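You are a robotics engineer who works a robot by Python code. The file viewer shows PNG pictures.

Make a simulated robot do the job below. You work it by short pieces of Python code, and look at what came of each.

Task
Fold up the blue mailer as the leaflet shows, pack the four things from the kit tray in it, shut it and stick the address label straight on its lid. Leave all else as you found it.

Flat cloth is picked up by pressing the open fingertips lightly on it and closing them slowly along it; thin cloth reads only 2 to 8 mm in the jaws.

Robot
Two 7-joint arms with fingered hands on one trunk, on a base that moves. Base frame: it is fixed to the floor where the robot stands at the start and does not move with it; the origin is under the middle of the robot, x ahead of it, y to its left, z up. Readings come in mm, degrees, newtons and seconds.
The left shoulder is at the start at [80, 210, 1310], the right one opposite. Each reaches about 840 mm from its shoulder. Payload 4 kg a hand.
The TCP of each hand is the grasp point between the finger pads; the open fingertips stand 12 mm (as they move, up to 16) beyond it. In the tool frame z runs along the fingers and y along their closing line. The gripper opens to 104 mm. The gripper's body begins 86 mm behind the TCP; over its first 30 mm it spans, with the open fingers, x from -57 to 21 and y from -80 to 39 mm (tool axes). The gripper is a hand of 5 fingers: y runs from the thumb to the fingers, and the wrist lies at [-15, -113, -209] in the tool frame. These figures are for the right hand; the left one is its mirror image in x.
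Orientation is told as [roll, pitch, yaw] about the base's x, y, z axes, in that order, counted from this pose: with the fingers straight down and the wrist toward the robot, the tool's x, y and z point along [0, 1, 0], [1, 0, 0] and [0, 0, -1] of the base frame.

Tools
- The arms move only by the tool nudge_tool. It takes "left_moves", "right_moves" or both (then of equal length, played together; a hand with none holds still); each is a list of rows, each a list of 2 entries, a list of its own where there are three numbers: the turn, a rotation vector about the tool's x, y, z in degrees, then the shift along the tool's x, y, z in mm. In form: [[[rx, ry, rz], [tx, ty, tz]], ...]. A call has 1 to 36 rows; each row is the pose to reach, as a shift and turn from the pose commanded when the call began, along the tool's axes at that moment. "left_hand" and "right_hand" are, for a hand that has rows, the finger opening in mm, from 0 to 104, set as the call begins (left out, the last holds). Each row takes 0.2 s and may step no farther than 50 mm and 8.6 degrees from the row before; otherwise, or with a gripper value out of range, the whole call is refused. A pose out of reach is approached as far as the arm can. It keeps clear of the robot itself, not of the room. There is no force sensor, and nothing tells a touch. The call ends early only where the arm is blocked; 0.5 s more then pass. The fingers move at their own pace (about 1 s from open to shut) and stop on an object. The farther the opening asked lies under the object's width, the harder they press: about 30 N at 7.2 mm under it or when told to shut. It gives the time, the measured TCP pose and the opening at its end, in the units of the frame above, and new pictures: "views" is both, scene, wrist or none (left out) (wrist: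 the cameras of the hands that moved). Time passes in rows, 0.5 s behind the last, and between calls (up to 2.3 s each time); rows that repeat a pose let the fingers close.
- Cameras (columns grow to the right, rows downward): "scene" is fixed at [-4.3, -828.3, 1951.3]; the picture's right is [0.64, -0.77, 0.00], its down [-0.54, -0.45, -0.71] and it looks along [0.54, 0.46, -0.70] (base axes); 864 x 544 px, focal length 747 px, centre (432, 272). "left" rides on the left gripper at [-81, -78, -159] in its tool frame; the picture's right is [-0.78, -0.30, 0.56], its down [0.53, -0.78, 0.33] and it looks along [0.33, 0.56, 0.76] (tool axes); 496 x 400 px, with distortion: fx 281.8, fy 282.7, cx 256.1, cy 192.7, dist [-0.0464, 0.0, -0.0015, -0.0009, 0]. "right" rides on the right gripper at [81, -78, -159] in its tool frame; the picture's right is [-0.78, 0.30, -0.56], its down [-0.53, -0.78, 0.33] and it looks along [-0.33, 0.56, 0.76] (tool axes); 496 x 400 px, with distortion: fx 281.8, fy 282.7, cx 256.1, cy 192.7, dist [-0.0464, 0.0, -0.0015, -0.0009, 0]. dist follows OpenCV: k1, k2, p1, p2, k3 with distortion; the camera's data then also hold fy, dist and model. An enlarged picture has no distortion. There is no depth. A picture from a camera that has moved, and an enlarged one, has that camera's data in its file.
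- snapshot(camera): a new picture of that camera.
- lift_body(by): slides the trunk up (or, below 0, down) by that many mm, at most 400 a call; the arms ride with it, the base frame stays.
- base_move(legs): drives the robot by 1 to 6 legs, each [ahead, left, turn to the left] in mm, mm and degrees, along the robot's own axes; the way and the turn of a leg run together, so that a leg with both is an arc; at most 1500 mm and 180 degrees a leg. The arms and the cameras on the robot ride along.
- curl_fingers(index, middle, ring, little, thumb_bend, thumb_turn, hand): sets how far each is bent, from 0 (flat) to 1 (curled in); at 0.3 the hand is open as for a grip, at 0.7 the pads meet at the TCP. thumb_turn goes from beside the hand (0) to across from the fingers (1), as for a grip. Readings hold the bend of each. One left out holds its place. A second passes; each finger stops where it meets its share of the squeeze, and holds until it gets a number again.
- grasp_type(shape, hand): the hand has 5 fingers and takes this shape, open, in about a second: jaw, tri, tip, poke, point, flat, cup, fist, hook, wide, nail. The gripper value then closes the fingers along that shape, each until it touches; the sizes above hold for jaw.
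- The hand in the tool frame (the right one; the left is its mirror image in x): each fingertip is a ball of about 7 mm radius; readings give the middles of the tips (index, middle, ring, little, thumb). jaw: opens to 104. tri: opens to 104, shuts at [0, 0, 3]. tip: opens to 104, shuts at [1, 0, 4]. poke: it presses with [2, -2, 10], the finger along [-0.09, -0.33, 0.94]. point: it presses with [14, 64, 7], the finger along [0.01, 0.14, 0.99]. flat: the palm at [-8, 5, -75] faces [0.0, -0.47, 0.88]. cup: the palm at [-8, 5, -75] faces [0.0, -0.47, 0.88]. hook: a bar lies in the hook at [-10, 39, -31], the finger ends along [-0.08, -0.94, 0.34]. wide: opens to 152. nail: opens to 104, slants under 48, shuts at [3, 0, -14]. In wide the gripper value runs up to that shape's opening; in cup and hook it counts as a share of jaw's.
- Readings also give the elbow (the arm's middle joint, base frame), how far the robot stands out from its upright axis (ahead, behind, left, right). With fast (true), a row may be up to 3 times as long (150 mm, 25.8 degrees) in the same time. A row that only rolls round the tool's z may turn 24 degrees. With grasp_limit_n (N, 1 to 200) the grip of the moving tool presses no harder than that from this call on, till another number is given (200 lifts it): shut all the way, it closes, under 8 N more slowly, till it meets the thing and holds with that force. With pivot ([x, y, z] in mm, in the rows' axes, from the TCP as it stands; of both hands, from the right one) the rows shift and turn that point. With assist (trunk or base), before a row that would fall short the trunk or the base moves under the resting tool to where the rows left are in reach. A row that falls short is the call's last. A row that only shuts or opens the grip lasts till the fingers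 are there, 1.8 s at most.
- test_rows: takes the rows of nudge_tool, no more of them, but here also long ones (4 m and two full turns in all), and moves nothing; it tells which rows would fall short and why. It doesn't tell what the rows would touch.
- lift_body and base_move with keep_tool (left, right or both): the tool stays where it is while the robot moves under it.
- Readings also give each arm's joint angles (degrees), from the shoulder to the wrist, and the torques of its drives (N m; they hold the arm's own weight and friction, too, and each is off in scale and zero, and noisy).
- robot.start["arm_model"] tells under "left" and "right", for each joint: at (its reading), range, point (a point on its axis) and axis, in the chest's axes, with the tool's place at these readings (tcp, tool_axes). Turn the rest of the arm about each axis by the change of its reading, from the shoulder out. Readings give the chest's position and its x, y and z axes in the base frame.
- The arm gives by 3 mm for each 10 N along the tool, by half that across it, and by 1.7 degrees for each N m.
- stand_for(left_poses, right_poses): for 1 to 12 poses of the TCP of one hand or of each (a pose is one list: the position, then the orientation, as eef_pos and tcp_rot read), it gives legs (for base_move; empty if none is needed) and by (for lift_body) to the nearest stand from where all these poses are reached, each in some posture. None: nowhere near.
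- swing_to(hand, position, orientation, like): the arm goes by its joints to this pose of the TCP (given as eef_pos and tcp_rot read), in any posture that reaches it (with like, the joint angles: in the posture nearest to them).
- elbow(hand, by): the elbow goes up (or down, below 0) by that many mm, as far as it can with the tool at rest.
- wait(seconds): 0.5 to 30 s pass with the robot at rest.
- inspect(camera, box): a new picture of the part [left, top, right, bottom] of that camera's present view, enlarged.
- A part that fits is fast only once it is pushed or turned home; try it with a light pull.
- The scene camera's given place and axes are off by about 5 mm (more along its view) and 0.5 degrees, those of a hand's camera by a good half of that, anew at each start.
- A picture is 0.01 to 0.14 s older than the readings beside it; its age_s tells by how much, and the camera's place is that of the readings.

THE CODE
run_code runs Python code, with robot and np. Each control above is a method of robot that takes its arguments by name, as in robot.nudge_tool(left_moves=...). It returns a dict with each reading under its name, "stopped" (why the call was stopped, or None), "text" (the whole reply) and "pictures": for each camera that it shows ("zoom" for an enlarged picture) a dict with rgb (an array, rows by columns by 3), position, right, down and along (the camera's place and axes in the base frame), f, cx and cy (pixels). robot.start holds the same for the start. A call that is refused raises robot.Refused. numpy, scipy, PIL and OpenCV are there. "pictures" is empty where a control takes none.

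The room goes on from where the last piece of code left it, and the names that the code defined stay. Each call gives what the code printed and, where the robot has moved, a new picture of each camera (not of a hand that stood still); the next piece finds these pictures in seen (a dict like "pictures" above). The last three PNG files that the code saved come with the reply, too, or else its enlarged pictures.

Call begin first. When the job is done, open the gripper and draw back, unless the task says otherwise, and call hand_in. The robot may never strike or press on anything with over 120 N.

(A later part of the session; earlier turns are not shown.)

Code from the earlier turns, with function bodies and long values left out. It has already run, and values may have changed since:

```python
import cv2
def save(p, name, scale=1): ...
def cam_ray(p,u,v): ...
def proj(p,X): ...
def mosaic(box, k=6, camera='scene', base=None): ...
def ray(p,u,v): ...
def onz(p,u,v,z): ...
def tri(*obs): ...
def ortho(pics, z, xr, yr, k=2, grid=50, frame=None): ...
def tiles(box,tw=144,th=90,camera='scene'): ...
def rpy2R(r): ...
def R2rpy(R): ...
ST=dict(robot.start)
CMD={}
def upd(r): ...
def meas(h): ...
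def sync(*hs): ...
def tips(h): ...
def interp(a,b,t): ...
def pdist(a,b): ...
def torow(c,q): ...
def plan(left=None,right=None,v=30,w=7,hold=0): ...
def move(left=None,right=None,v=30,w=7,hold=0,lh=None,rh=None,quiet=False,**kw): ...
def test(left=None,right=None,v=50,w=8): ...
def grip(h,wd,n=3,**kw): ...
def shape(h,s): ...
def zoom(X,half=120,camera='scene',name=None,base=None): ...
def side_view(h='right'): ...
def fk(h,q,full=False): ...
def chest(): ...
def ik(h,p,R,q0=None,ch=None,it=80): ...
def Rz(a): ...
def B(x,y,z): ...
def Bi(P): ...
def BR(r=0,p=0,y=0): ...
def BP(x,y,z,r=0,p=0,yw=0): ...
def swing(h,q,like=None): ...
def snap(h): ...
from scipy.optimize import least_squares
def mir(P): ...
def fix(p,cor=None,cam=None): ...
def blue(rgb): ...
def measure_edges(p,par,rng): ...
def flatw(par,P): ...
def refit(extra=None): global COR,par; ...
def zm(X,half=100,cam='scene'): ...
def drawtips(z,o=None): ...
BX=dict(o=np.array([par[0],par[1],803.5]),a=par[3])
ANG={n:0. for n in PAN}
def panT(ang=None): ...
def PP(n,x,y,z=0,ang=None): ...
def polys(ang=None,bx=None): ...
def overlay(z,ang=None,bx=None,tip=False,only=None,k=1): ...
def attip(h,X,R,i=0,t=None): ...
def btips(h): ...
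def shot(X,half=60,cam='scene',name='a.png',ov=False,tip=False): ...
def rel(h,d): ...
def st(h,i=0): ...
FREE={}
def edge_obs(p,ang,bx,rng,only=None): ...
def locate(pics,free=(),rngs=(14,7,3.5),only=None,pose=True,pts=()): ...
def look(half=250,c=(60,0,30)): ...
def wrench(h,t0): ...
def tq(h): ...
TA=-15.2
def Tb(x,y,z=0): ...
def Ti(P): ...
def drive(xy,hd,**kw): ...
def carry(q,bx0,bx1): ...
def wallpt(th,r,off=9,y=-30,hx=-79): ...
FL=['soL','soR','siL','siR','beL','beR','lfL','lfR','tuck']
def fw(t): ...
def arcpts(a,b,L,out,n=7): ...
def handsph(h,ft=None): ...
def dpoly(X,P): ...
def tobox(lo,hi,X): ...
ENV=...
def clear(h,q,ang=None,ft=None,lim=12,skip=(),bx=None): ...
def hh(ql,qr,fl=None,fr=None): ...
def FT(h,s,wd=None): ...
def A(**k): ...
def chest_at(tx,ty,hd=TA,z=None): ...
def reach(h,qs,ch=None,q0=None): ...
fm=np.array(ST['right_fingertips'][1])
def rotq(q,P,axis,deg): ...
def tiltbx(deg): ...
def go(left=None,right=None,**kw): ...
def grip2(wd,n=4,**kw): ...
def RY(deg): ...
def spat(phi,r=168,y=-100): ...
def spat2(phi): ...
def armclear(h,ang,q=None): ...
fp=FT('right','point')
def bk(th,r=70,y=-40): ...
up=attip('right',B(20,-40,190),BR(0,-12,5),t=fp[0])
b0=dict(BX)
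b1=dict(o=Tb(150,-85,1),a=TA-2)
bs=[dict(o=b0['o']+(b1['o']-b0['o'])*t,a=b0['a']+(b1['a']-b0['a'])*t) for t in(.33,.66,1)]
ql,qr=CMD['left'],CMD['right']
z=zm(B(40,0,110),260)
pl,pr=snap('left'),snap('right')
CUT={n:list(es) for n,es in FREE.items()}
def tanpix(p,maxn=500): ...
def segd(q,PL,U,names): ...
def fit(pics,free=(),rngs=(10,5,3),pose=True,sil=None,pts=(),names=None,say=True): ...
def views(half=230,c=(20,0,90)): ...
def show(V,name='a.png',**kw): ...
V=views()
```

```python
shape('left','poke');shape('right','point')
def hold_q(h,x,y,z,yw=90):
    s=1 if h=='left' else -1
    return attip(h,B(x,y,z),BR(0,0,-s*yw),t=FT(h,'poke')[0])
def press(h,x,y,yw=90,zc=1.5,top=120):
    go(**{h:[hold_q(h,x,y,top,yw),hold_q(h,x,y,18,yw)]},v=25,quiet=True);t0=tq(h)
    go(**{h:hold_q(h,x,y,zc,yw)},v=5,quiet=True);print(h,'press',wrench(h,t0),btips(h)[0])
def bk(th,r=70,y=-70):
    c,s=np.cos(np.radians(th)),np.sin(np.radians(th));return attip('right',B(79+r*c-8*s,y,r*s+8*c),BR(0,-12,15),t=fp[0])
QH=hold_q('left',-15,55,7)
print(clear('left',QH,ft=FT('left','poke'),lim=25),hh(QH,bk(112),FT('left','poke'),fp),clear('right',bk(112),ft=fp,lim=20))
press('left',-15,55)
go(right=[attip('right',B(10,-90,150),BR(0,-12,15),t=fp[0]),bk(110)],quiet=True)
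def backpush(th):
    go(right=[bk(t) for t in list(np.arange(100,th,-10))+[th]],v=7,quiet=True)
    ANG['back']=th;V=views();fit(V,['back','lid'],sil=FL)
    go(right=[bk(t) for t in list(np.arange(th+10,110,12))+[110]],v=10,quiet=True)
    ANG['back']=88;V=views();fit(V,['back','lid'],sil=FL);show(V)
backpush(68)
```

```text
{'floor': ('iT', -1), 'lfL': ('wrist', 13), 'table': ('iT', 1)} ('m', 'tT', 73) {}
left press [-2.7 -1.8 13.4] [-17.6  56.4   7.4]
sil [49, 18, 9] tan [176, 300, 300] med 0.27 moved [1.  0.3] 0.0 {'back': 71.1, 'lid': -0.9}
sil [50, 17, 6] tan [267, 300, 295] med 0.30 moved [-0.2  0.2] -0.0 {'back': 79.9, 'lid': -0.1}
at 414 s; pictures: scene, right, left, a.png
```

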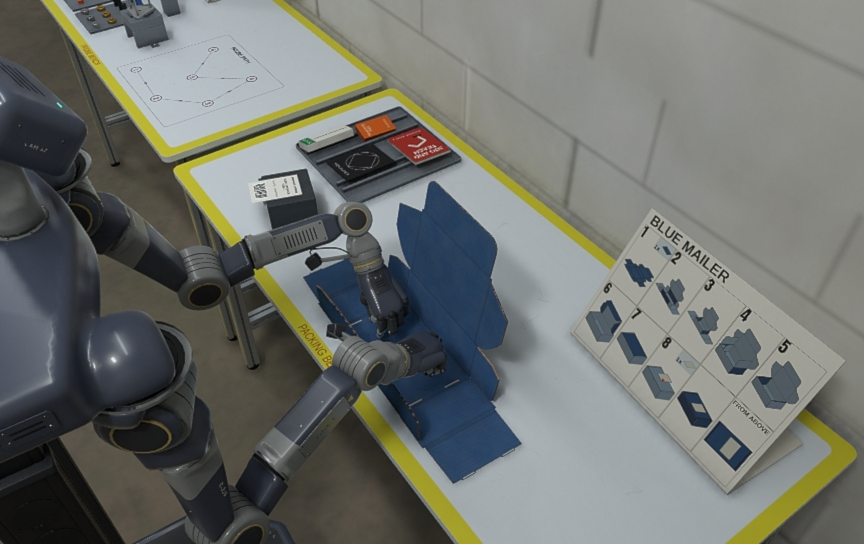

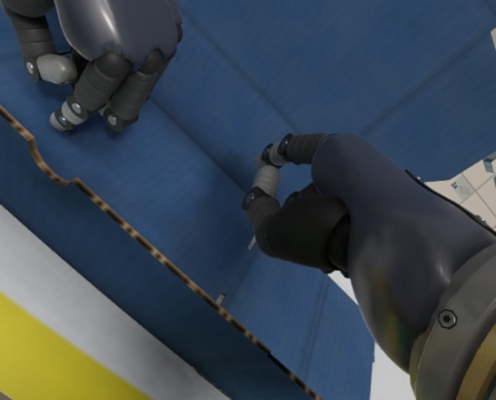

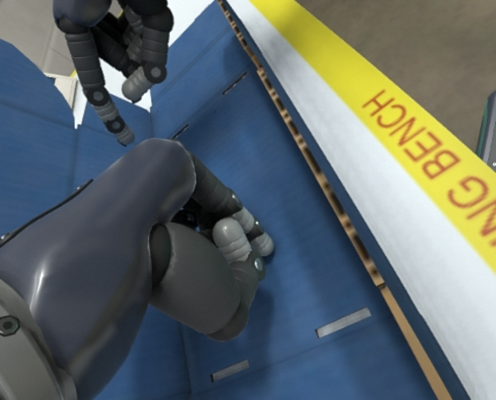

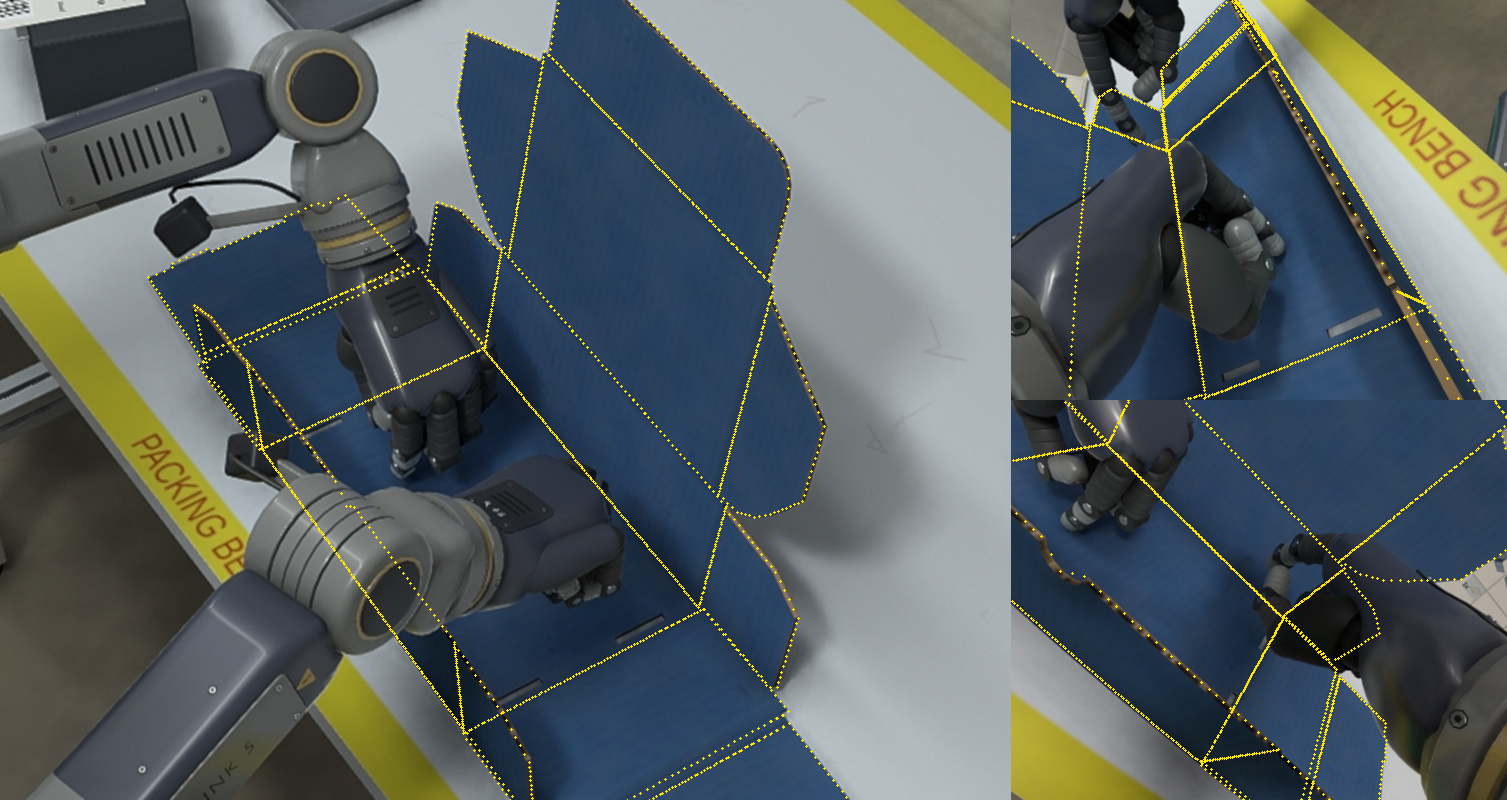

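```python
import itertools
def minclear(h,q,PL,sph,target=None,tipn='iT'):
    P,r,nm=sph;X=q[0]+P@q[1].T;best=(99,None,None);nm=np.array(nm)
    for n,Pl in PL.items():
        if np.linalg.norm(X-Pl.mean(0),axis=1).min()>200: continue
        d=dpolyv(X,Pl)-r-1
        if n==target: d[nm==tipn]=99;d[nm==tipn[0]]+=9
        k=d.argmin()
        if d[k]<best[0]: best=(d[k],n,nm[k])
    for n,(lo,hi) in ENV.items():
        d=tobox(lo,hi,X)-r;k=d.argmin()
        if d[k]<best[0]: best=(d[k],n,nm[k])
    return best
def dpolyv(X,P):
    n=np.cross(P[1]-P[0],P[2]-P[1]);n/=np.linalg.norm(n);e1=(P[1]-P[0])/np.linalg.norm(P[1]-P[0]);e2=np.cross(n,e1)
    c=np.c_[(P-P[0])@e1,(P-P[0])@e2];D=X-P[0];U=np.c_[D@e1,D@e2];d=np.roll(c,-1,0)-c
    W=U[:,None]-c;t=np.clip((W*d).sum(-1)/(d*d).sum(-1),0,1);e=np.linalg.norm(W-t[...,None]*d,axis=2).min(1)
    c2=np.roll(c,-1,0);cross=((c[:,1]>U[:,1:])!=(c2[:,1]>U[:,1:]))&(U[:,:1]<c[:,0]+(U[:,1:]-c[:,1])*d[:,0]/np.where(d[:,1]==0,1e-9,d[:,1]))
    return np.hypot(np.where(cross.sum(1)%2==1,0,e),D@n)
def earq(n,psi,zh,r,rpy,wall=90):
    h='right' if n[2]=='R' else 'left';s=1 if h=='left' else -1;w='front' if n[0]=='f' else 'back'
    a=A(**{n:psi,w:wall});X=PP(n,(-1 if n[0]=='f' else 1)*(79+zh),s*(120+r),-8,a)
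    return attip(h,B(*X),BR(-s*rpy[0],rpy[1],-s*rpy[2]),t=FT(h,'point')[0]),a
sp=handsph('right',fp)
for n,base in(('beR',{}),('feR',{'beR':88})):
  for psi in(-12,30,60,90,110,130):
    out=[]
    for zh,p,yw,ro in itertools.product((35,48,58),(-15,0,15),(30,50,70,90,110),(0,)):
        q,a=earq(n,psi,zh,58,(ro,p,yw));a.update(base)
        if n=='feR':a['back']=88
        c=minclear('right',q,polys(a),sp,n);out.append((round(min(c[0],10)-zh*.03,1),zh,p,yw,round(c[0]),c[1],str(c[2])))
    out.sort(reverse=True);print(n,psi,[o[1:5] for o in out[:7]])
```

```text
beR -12 [(48, 15, 70, 10), (58, 15, 70, 10), (35, -15, 110, 9), (48, 15, 90, 9), (48, -15, 110, 9), (58, 15, 90, 9), (35, 0, 110, 8)]
beR 30 [(35, -15, 110, 10), (35, -15, 90, 10), (48, -15, 110, 10), (58, -15, 110, 10), (48, -15, 90, 10), (48, 15, 30, 10), (58, -15, 90, 10)]
beR 60 [(35, -15, 110, 11), (35, -15, 90, 11), (35, -15, 70, 10), (48, -15, 110, 11), (48, -15, 90, 11), (48, -15, 70, 10), (58, -15, 110, 11)]
beR 90 [(35, -15, 90, 11), (35, -15, 70, 11), (35, -15, 50, 10), (48, -15, 70, 11), (48, -15, 50, 10), (58, -15, 70, 11), (58, -15, 50, 10)]
beR 110 [(35, -15, 70, 11), (35, -15, 50, 11), (48, -15, 70, 10), (48, -15, 50, 11), (58, -15, 50, 11), (58, -15, 30, 10), (35, 0, 30, 8)]
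beR 130 [(35, -15, 50, 11), (48, -15, 50, 11), (48, -15, 30, 10), (58, -15, 50, 11), (58, -15, 30, 11), (35, 0, 30, 8), (35, 0, 50, 8)]
feR -12 [(35, -15, 30, 10), (48, -15, 30, 10), (58, -15, 30, 10), (35, -15, 50, 8), (48, 15, 110, 9), (48, -15, 50, 8), (58, 15, 110, 9)]
feR 30 [(35, -15, 50, 10), (35, -15, 30, 11), (48, -15, 50, 10), (48, -15, 30, 11), (35, -15, 70, 10), (58, -15, 50, 10), (58, -15, 30, 11)]
feR 60 [(35, -15, 90, 10), (35, -15, 70, 11), (35, -15, 50, 11), (35, -15, 30, 11), (48, -15, 90, 10), (48, -15, 70, 11), (48, -15, 50, 11)]
feR 90 [(35, -15, 110, 10), (35, -15, 90, 11), (35, -15, 70, 11), (35, -15, 50, 10), (35, -15, 30, 10), (48, -15, 90, 11), (48, -15, 70, 11)]
feR 110 [(35, -15, 90, 11), (35, -15, 70, 10), (35, -15, 50, 10), (48, -15, 90, 11), (48, -15, 70, 10), (58, -15, 90, 11), (58, -15, 70, 10)]
feR 130 [(35, -15, 70, 10), (58, -15, 90, 10), (48, -15, 70, 10), (58, -15, 70, 10), (35, 0, 70, 8), (48, 0, 70, 8), (48, 0, 90, 8)]
at 414 s; pictures: none, as the robot has not moved
```

```python
def earpath(n,top=130,wall0=None,zh=38,r=58):
    ps=[-14,0,15,30,45,60,75,90,100,110,120,130,140];ps=[p for p in ps if p<top]+[top]
    if n[0]=='b': yw=lambda p:np.interp(p,[-14,30,60,90,110,130,140],[102,98,88,70,55,45,42])
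    else: yw=lambda p:np.interp(p,[-14,30,60,90,110,140],[48,50,60,70,72,70])
    w0=wall0 or ANG['front' if n[0]=='f' else 'back']
    return [earq(n,p,zh,r,(0,-15,yw(p)),np.interp(p,[0,30],[w0,90])) for p in ps],ps
for bxy in((-420,-100),(-440,-110),(-460,-120)):
    c=B(*bxy,0);c[2]=1240;ch=(c,Rz(BX['a']))
    print(bxy,reach('right',[q for q,a in earpath('beR')[0]][::3],ch),reach('right',[q for q,a in earpath('feR')[0]][::3],ch),reach('left',QH,ch))
for n in('beR','feR'):
    E,ps=earpath(n)
    print([(p,int(minclear('right',q,polys(dict(a,**({'beR':88,'back':88} if n=='feR' else {}))),sp,n)[0]),hh(CMD['left'],q,None,fp)[2]) for (q,a),p in zip(E,ps)])
```

```text
(-420, -100) [(0.0, 18, 20), (0.0, 28, 51), (0.0, 40, 80), (0.0, 44, 100)] [(0.0, 28, 118), (0.0, 33, 113), (0.0, 34, 101), (0.0, 30, 96)] [(0.0, 21, 86)]
(-440, -110) [(15.3, 1, 3), (0.0, 25, 44), (0.0, 39, 76), (0.0, 48, 96)] [(0.0, 29, 117), (0.0, 35, 111), (0.0, 34, 98), (0.0, 31, 93)] [(0.0, 24, 81)]
(-460, -120) [(118.6, 1, 3), (0.0, 25, 36), (0.0, 39, 72), (0.0, 52, 92)] [(0.0, 31, 115), (0.0, 38, 108), (0.0, 34, 94), (0.0, 32, 89)] [(0.0, 26, 75)]
[(-14, 4, 201), (0, 6, 198), (15, 8, 192), (30, 10, 182), (45, 10, 171), (60, 10, 158), (75, 10, 144), (90, 10, 128), (100, 10, 118), (110, 10, 108), (120, 10, 99), (130, 10, 92)]
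[(-14, 8, 197), (0, 8, 194), (15, 9, 188), (30, 10, 180), (45, 10, 169), (60, 10, 157), (75, 10, 143), (90, 10, 127), (100, 10, 117), (110, 10, 108), (120, 10, 99), (130, 9, 91)]
at 414 s; pictures: none, as the robot has not moved
```

```python
go(left=hold_q('left',-28,55,125,80),right=[attip('right',B(10,-90,150),BR(0,-12,25),t=fp[0]),attip('right',B(10,-270,140),BR(0,-12,60),t=fp[0])],quiet=True)
drive(B(-410,-100,0),BX['a'])
V=views();fit(V,['back','lid','front'],sil=FL)
press('left',-28,55,80)
E,ps=earpath('beR')
pre=[attip('right',B(60,-260,90),BR(0,-15,80),t=fp[0]),attip('right',B(118,-225,42),BR(0,-15,98),t=fp[0])]
go(right=pre+[E[0][0]],v=20,quiet=True)
go(right=[q for q,a in E[1:6]],v=7,w=5)
ANG.update(beR=55,back=92);V=views(170,(30,-80,50));fit(V,['back','lid','beR'],sil=['siR','soR','tuck']);show(V)
```

```text
robot [264.4, -152.7, -17.6] [-261. -167.]
sil [23, 17, 5] tan [1, 21, 1] med 0.36 moved [1.2 0.5] 0.2 {'back': 66.3, 'lid': -0.9, 'front': 93.7}
left press [-2.6 -1.8 12.2] [-30.6  55.4   6.1]
right at [ 656.2 -401.   829.1] err [-0.8  0.8  2.9] rot err 0.5 grip 95.9 q [ 36.  24. -36.  75.  66. -92. -86.]
sil [0, 1, 0] tan [60, 126, 170] med 0.60 moved [-9.6  9. ] -0.4 {'back': 104.1, 'lid': -122.2, 'beR': 41.0}
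at 437 s; pictures: scene, right, left, a.png
```

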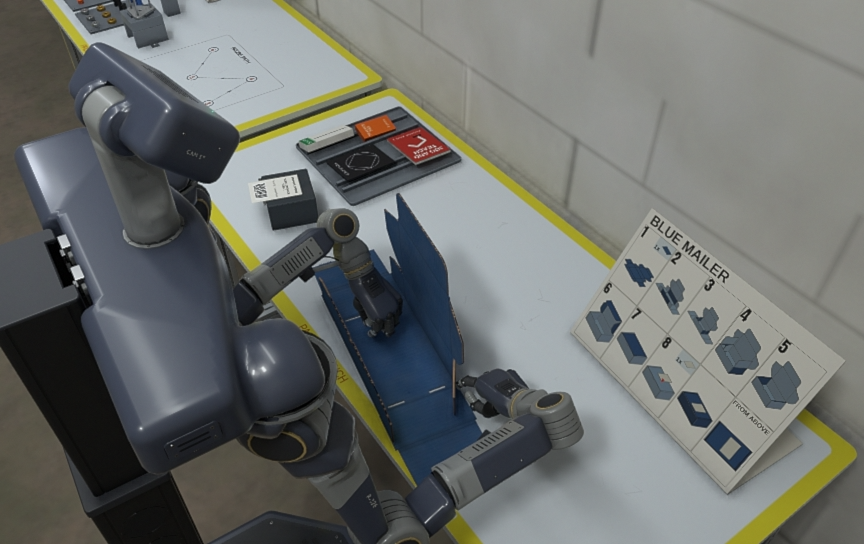

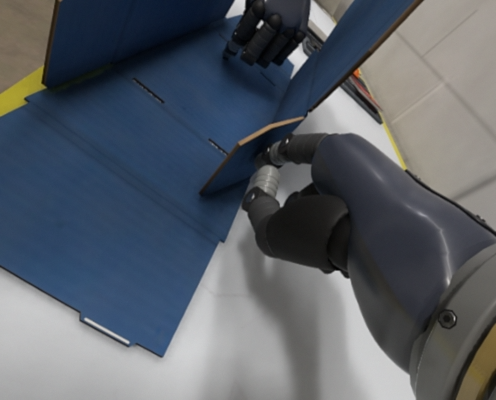

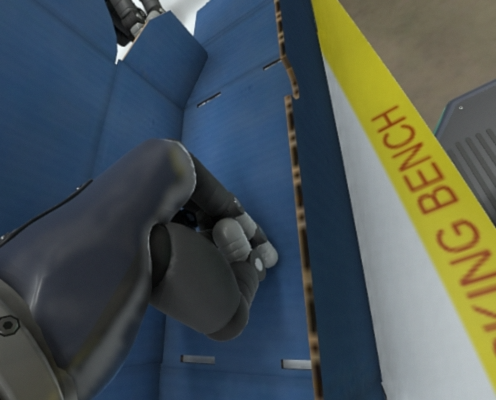

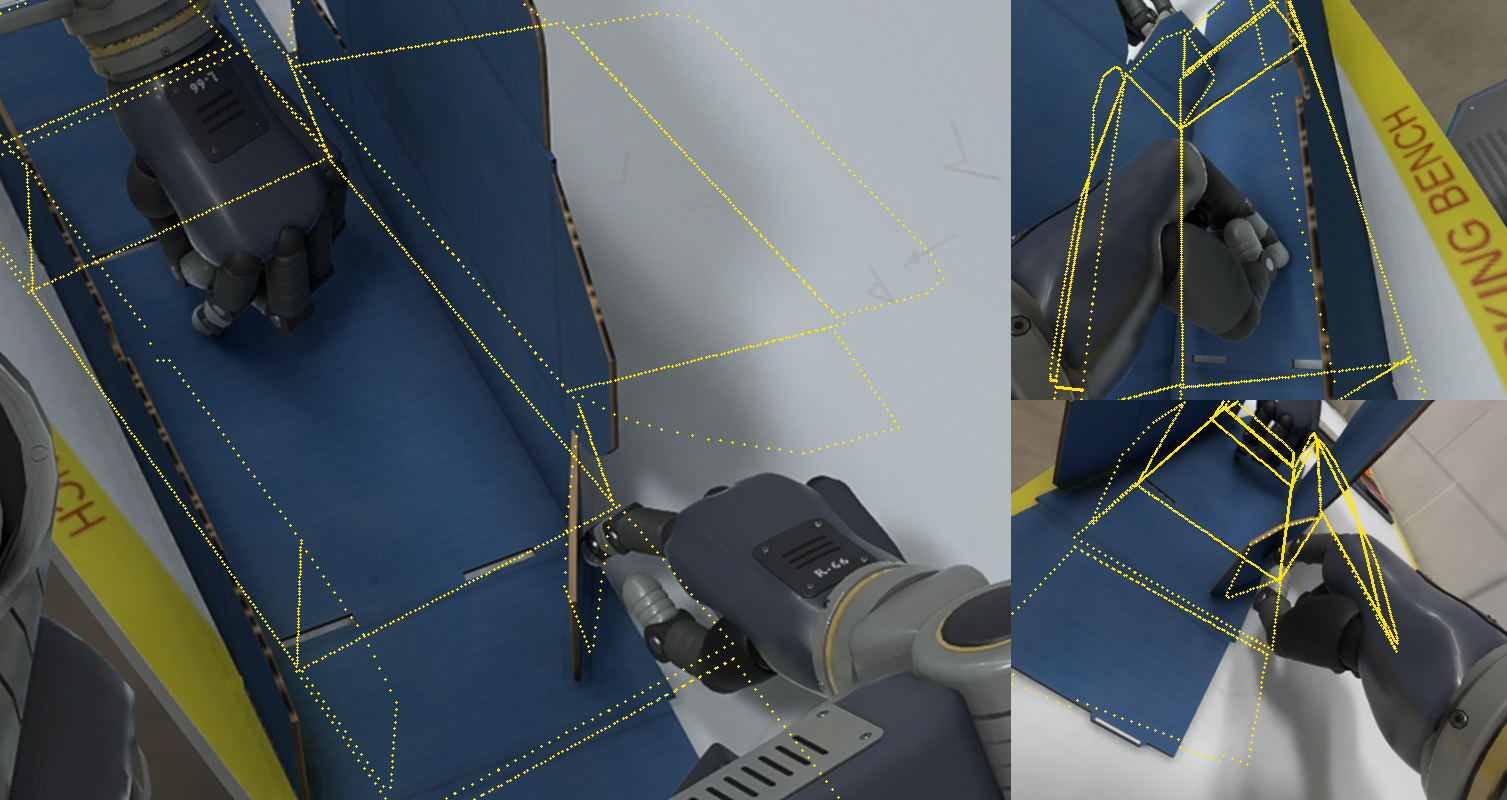

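```python
BX.update(o=np.array([680.5,-182.,803.5]),a=-18.0)
go(right=[E[3][0],E[1][0],pre[1],attip('right',B(70,-300,150),BR(0,-10,60),t=fp[0])],v=20,quiet=True)
go(left=rel('left',[0,0,130]),quiet=True)
shape('left','jaw');grip('left',104,2)
def score(V,TU,ang,bx,names=None):
    PL=polys(ang,bx);s=0
    for p,U in zip(V,TU):
        if len(U): s+=np.exp(-(segd(fix(p),PL,U,names or list(CUT))/3)**2).sum()
    return s
def coarse(V,free=(),dxy=24,da=12,dang=30,it=2,pose=True):
    TU=[tanpix(p,150) for p in V]
    for _ in range(it):
        if pose:
            c=[(score(V,TU,ANG,b),i,b) for i,b in enumerate([dict(o=B(x,y,0),a=BX['a']+a) for x in np.linspace(-dxy,dxy,7) for y in np.linspace(-dxy,dxy,5) for a in np.linspace(-da,da,9)])]
            BX.update(max(c)[2]);dxy/=3;da/=3
        for n in free:
            ANG[n]=max((score(V,TU,A(**{n:t}),BX)-abs(t-ANG[n])*.02,t) for t in ANG[n]+np.linspace(-dang,dang,21))[1]
        dang/=3
ANG.update(front=87,back=90,lid=0,beR=25,tuck=0,lfL=1,lfR=8)
V=views(260);coarse(V,['back','beR']);fit(V,['back','beR','front'],sil=['siL','siR','soR','soL','tuck'],rngs=(6,3));show(V);print(BX)
```

```text
sil [28, 15, 8] tan [300, 300, 187] med 0.22 moved [-0.9 12.9] 0.9 {'back': 93.3, 'beR': 7.4, 'front': 88.0}
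{'o': array([ 670.3, -169.4,  803.5]), 'a': np.float64(-26.139366183028436)}
at 445 s; pictures: scene, right, left, a.png
```

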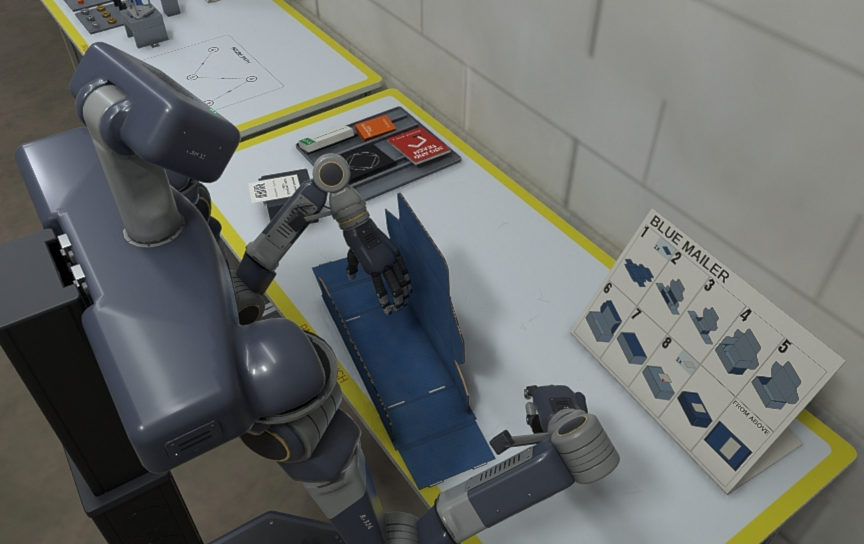

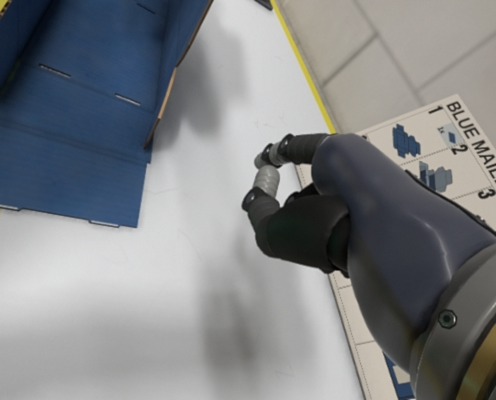

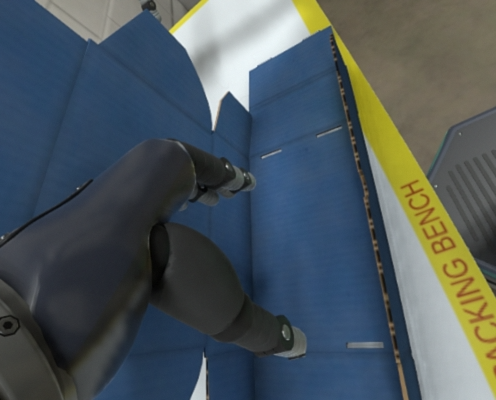

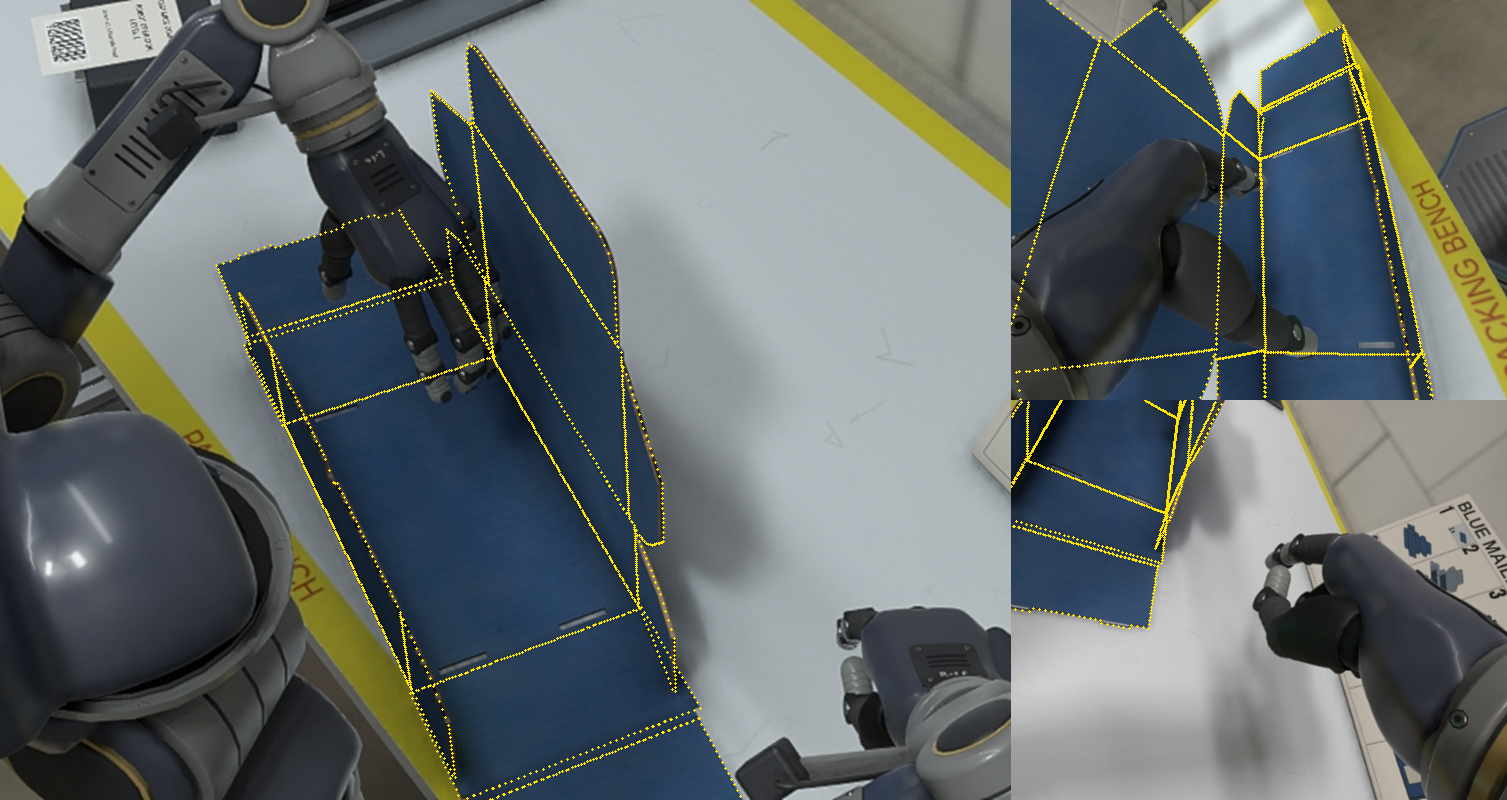

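```python
def spread(h,x,y,z,yw=85): return BP(x,y,z,0,0,-yw if h=='left' else yw)
def press2(h,x,y,yw=85,zc=0.5,top=125):
    print(clear(h,spread(h,x,y,10,yw),lim=12,skip=('floor','table')))
    go(**{h:[spread(h,x,y,top,yw),spread(h,x,y,20,yw)]},v=25,quiet=True);t0=tq(h)
    go(**{h:spread(h,x,y,zc,yw)},v=5,quiet=True);print(h,'press',wrench(h,t0),btips(h)[[0,1,4]].ravel())
press2('left',-22,40)
def V3(half=200,c=(10,-60,60)): return views(half,c)
E,ps=earpath('beR',zh=32,r=60)
pre=[attip('right',B(100,-250,80),BR(0,-15,85),t=fp[0]),attip('right',B(108,-215,38),BR(0,-15,98),t=fp[0])]
go(right=pre+[E[0][0]],v=20,quiet=True)
go(right=[q for q,a in E[1:8]],v=7,w=5)
ANG.update(beR=85,back=94);V=V3();coarse(V,['beR','back'],dxy=9,da=4,dang=15);fit(V,['back','beR'],sil=['siR','soR','tuck'],rngs=(6,3));show(V)
```

```text
{}
left press [-1.6  1.2 16.3] [-23.3 -18.2   5.9  -5.6 -17.6   6.3 -27.3  99.8   5.8]
right at [ 595.3 -342.1  822.8] err [-0.4  2.   2.6] rot err 0.2 grip 0.0 q [ 50. -12. -38. 105.  43. -81. -76.]
sil [10, 5, 10] tan [300, 300, 299] med 0.25 moved [ 0.  -2.6] -0.1 {'back': 91.1, 'beR': 94.9}
at 460 s; pictures: scene, right, left, a.png
```

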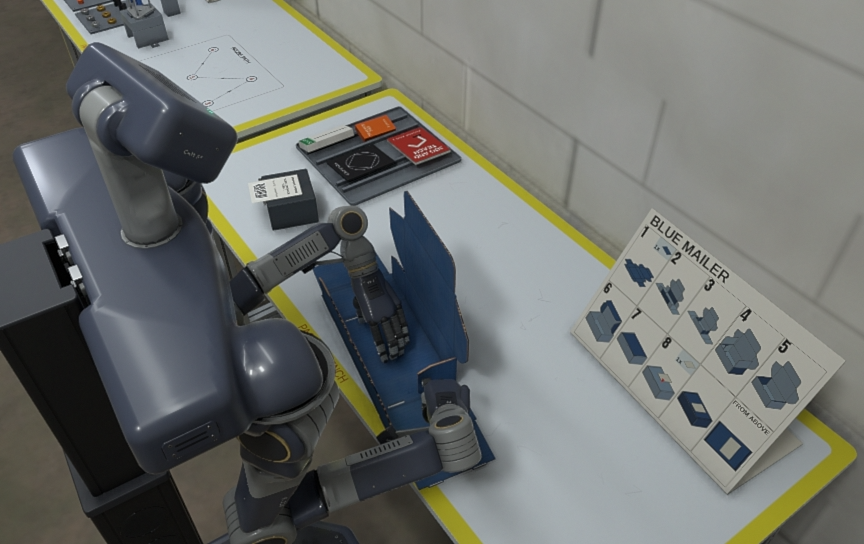

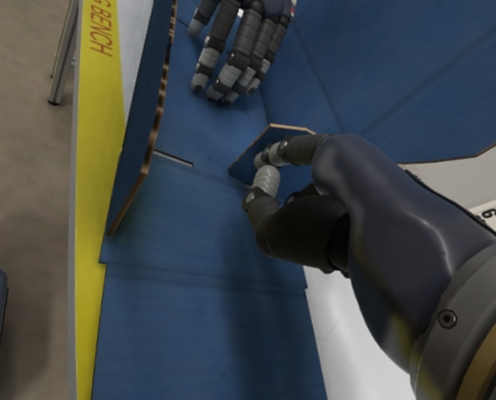

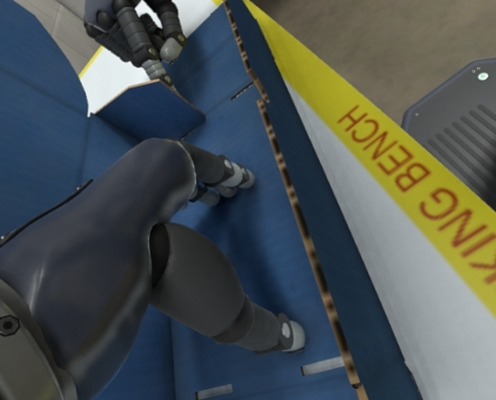

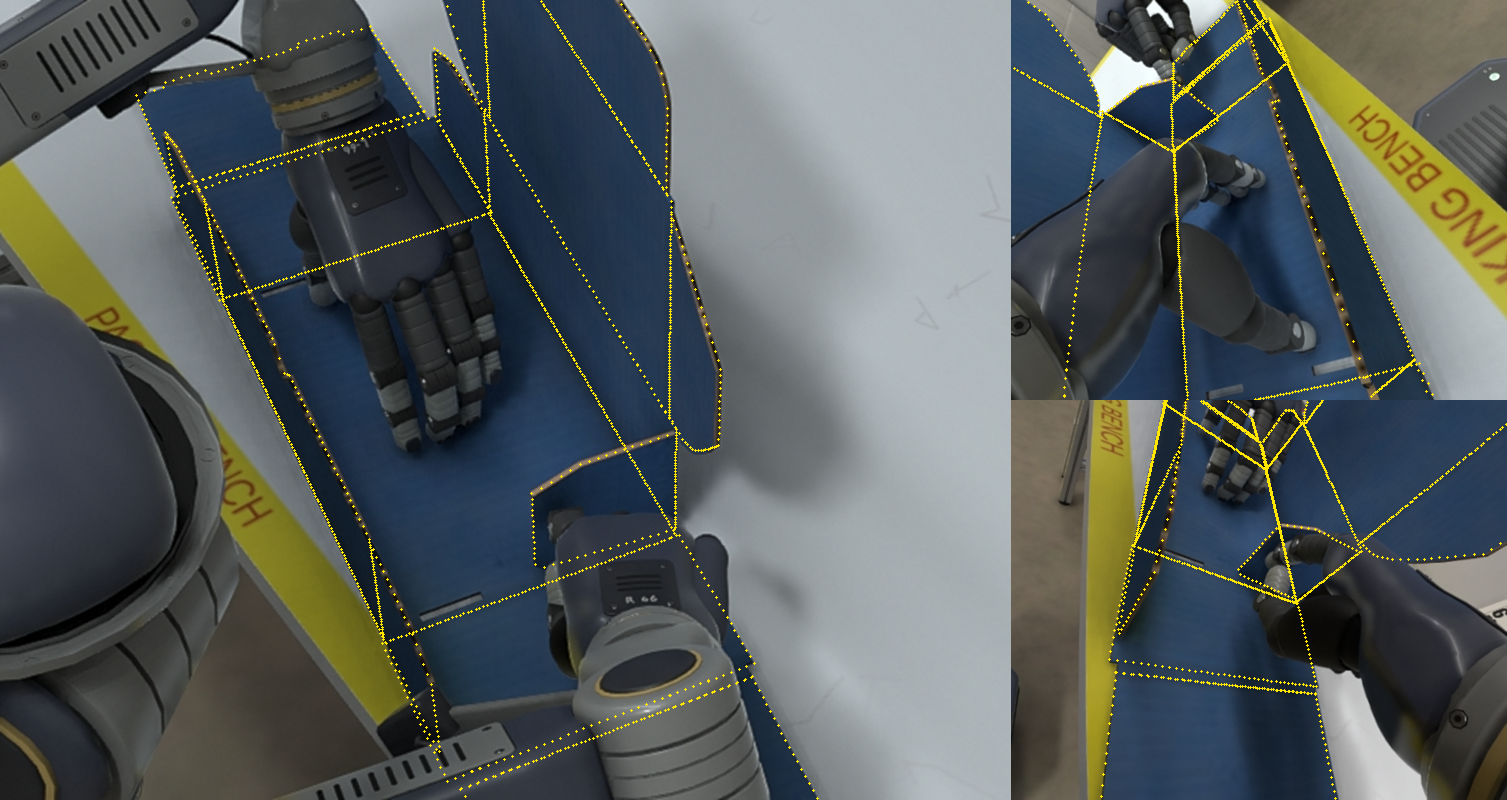

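```python
def sub(E,ps,lo,hi): return [q for (q,a),p in zip(E,ps) if lo<=p<=hi]
E,ps=earpath('beR',top=125,zh=32,r=60,wall0=91)
go(right=sub(E,ps,95,130),v=7,w=5,quiet=True)
ANG.update(beR=128);V=V3();fit(V,['back','beR'],pose=False,sil=['tuck'],rngs=(8,4))
go(right=sub(E,ps,55,120)[::-1],v=10,w=7,quiet=True)
ANG.update(beR=85);V=V3();coarse(V,['beR','back'],pose=False,dang=15);fit(V,['back','beR'],sil=['siR','soR','tuck'],rngs=(6,3));show(V)
```

```text
sil [5, 0, 0] tan [300, 300, 300] med 0.26 moved [ 0. -0.] 0.0 {'back': 87.8, 'beR': 126.7}
sil [5, 10, 11] tan [300, 300, 295] med 0.32 moved [ 0.4 -2.7] 0.2 {'back': 86.9, 'beR': 95.2}
at 471 s; pictures: scene, right, a.png
```

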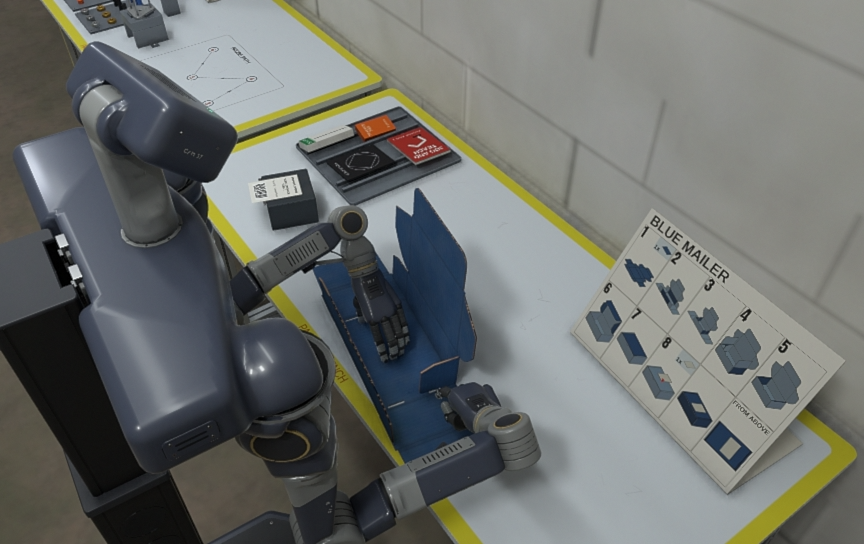

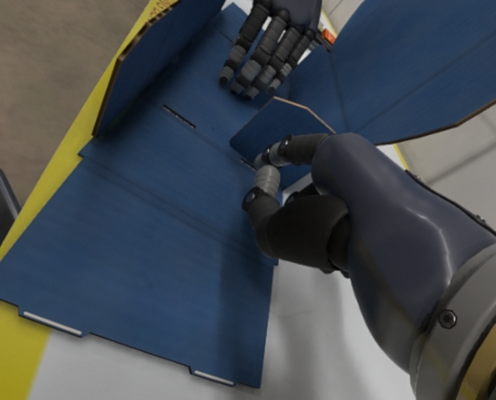

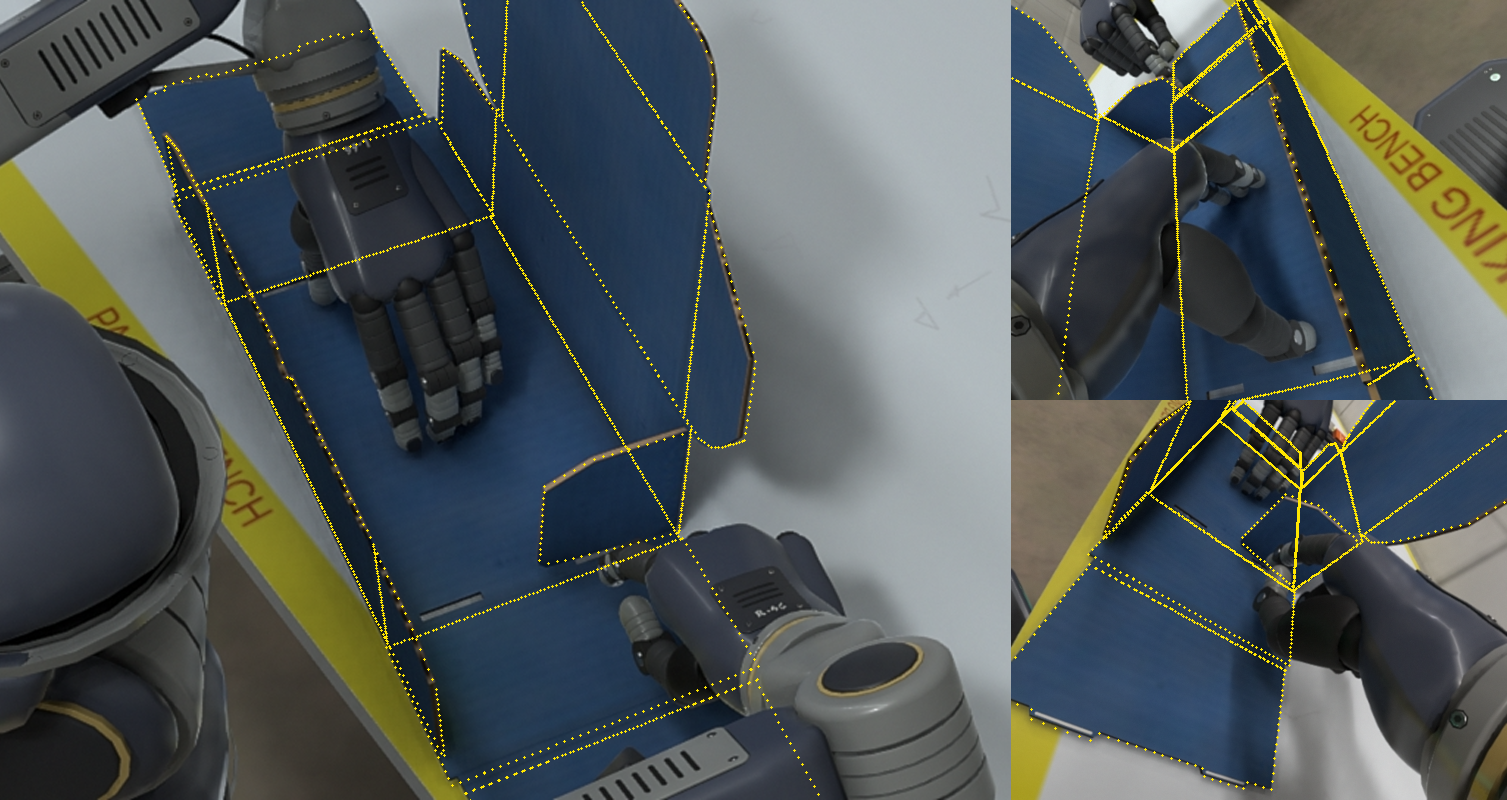

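```python
def fit2(V,free,sil,rngs=(6,3)):
    locate(V,only=sil,rngs=(7,4,3));fit(V,free,pose=False,sil=['tuck'],rngs=rngs)
fit2(V,['back','beR','front'],['siL','siR','soR','soL'])
E,ps=earpath('feR',top=119,zh=32,r=60)
pre=[attip('right',B(30,-235,60),BR(0,-15,75),t=fp[0]),attip('right',B(-20,-240,135),BR(0,-10,65),t=fp[0]),attip('right',B(-110,-215,125),BR(0,-8,55),t=fp[0]),attip('right',B(-112,-200,50),BR(0,-15,50),t=fp[0])]
print([clear('right',q,lim=15) for q in pre])
go(right=pre+[E[0][0]],v=20,quiet=True)
go(right=sub(E,ps,0,130),v=7,w=5,quiet=True)
ANG.update(feR=120);V=V3();fit(V,['front','feR'],pose=False,sil=['tuck'],rngs=(8,4))
go(right=sub(E,ps,55,115)[::-1],v=10,w=7,quiet=True)
ANG.update(feR=88);V=V3();coarse(V,['feR','front'],pose=False,dang=15);fit2(V,['back','beR','front','feR'],['siL','siR','soR','soL']);show(V)
```

```text
n [8, 10, 11] med 0.11 box [ 669.3 -172.2  803.5] -26.1 moved [-0.  -0.6] -0.0 {}
sil [5, 0, 0] tan [300, 300, 295] med 0.31 moved [0. 0.] 0.0 {'back': 87.0, 'beR': 95.9, 'front': 88.0}
[{}, {}, {}, {}]
sil [5, 0, 0] tan [300, 300, 150] med 0.23 moved [-0.  0.] -0.0 {'front': 89.2, 'feR': 126.8}
n [19, 9, 12] med 0.09 box [ 669.9 -170.6  803.5] -26.1 moved [-0.2  1.7] -0.0 {}
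sil [5, 0, 0] tan [299, 300, 62] med 0.30 moved [-0.  0.] -0.0 {'back': 86.9, 'beR': 93.4, 'front': 87.6, 'feR': 91.4}
at 491 s; pictures: scene, right, a.png
```

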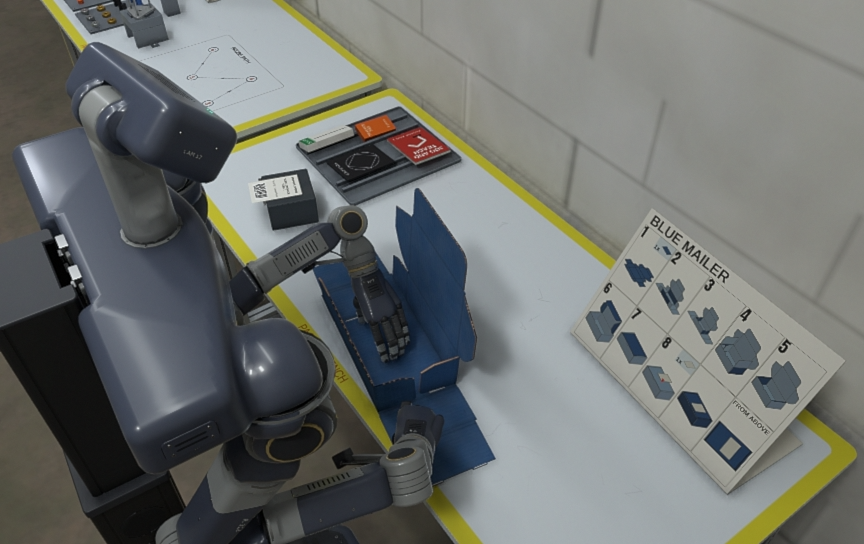

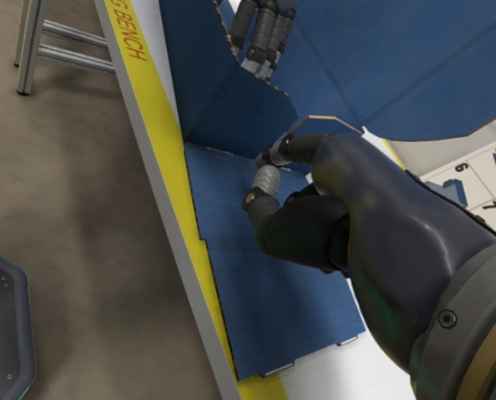

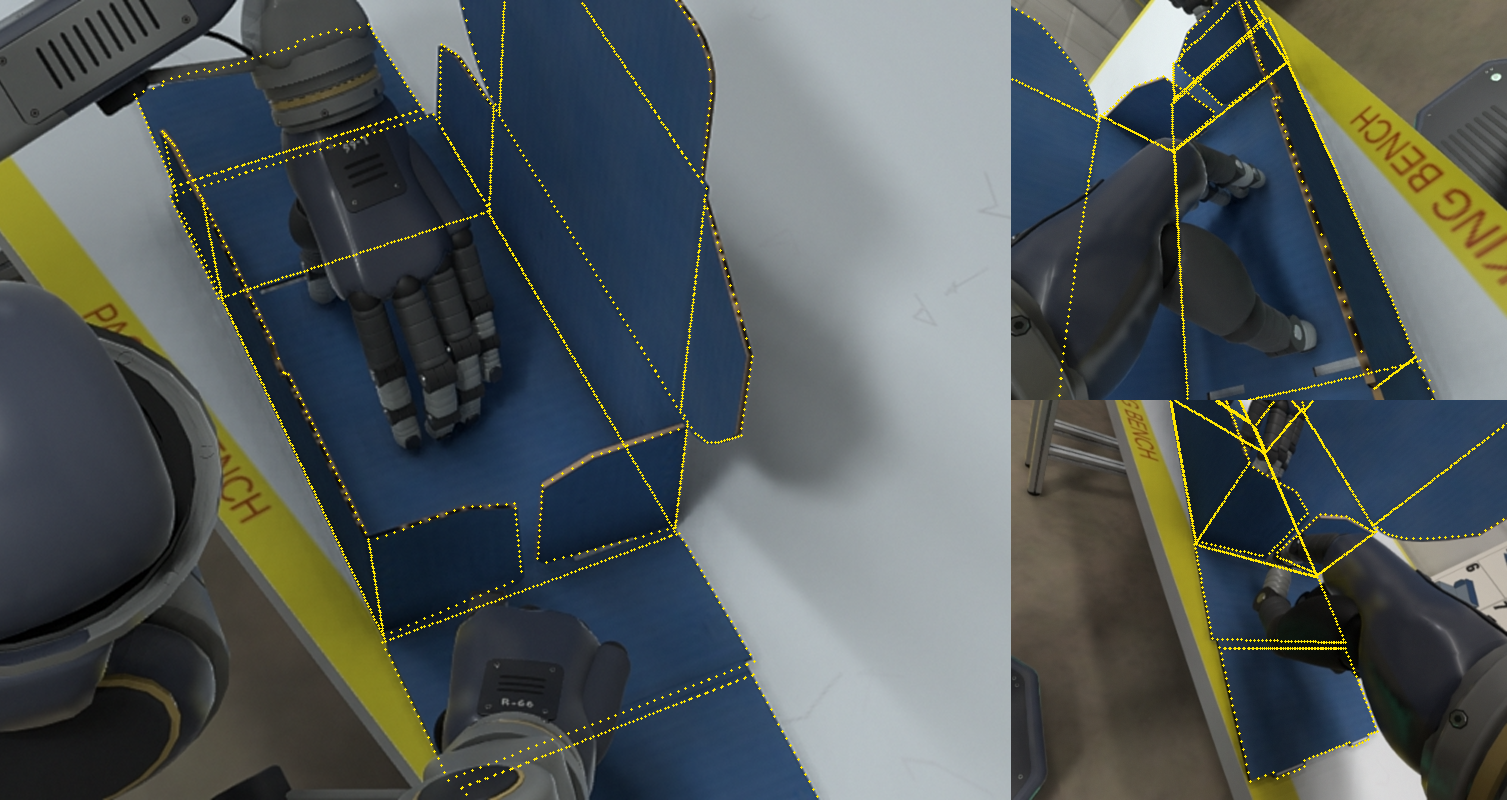

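```python
go(left=[rel('left',[0,0,140]),BP(-60,140,170,0,0,-40)],right=[attip('right',B(-30,-220,60),BR(0,-15,60),t=fp[0]),BP(-30,-300,170,0,0,40)],quiet=True)
shape('left','point');shape('right','jaw');grip('right',104,2)
x,y,h=ST['robot x, y, heading']
upd(robot.base_move(legs=[[-70,0,0]]));sync()
print(Bi(meas('left')[0]),Bi(meas('right')[0]))
drive(B(-470,115,0),BX['a']-3)
print(Bi(meas('left')[0]),Bi(meas('right')[0]))
drive(B(-395,115,0),BX['a']-3)
V=views();show(V)
```

```text
[-130.6  131.   169.3] [ -98.9 -308.5  171.7]
robot [296.4, 145.3, -28.2] [-308.2  129. ]
[-109.4  359.7  168.6] [-163.9  -78.   171.8]
robot [365.7, 106.7, -29.6] [-231.2  109.9]
at 508 s; pictures: scene, right, left, a.png
```

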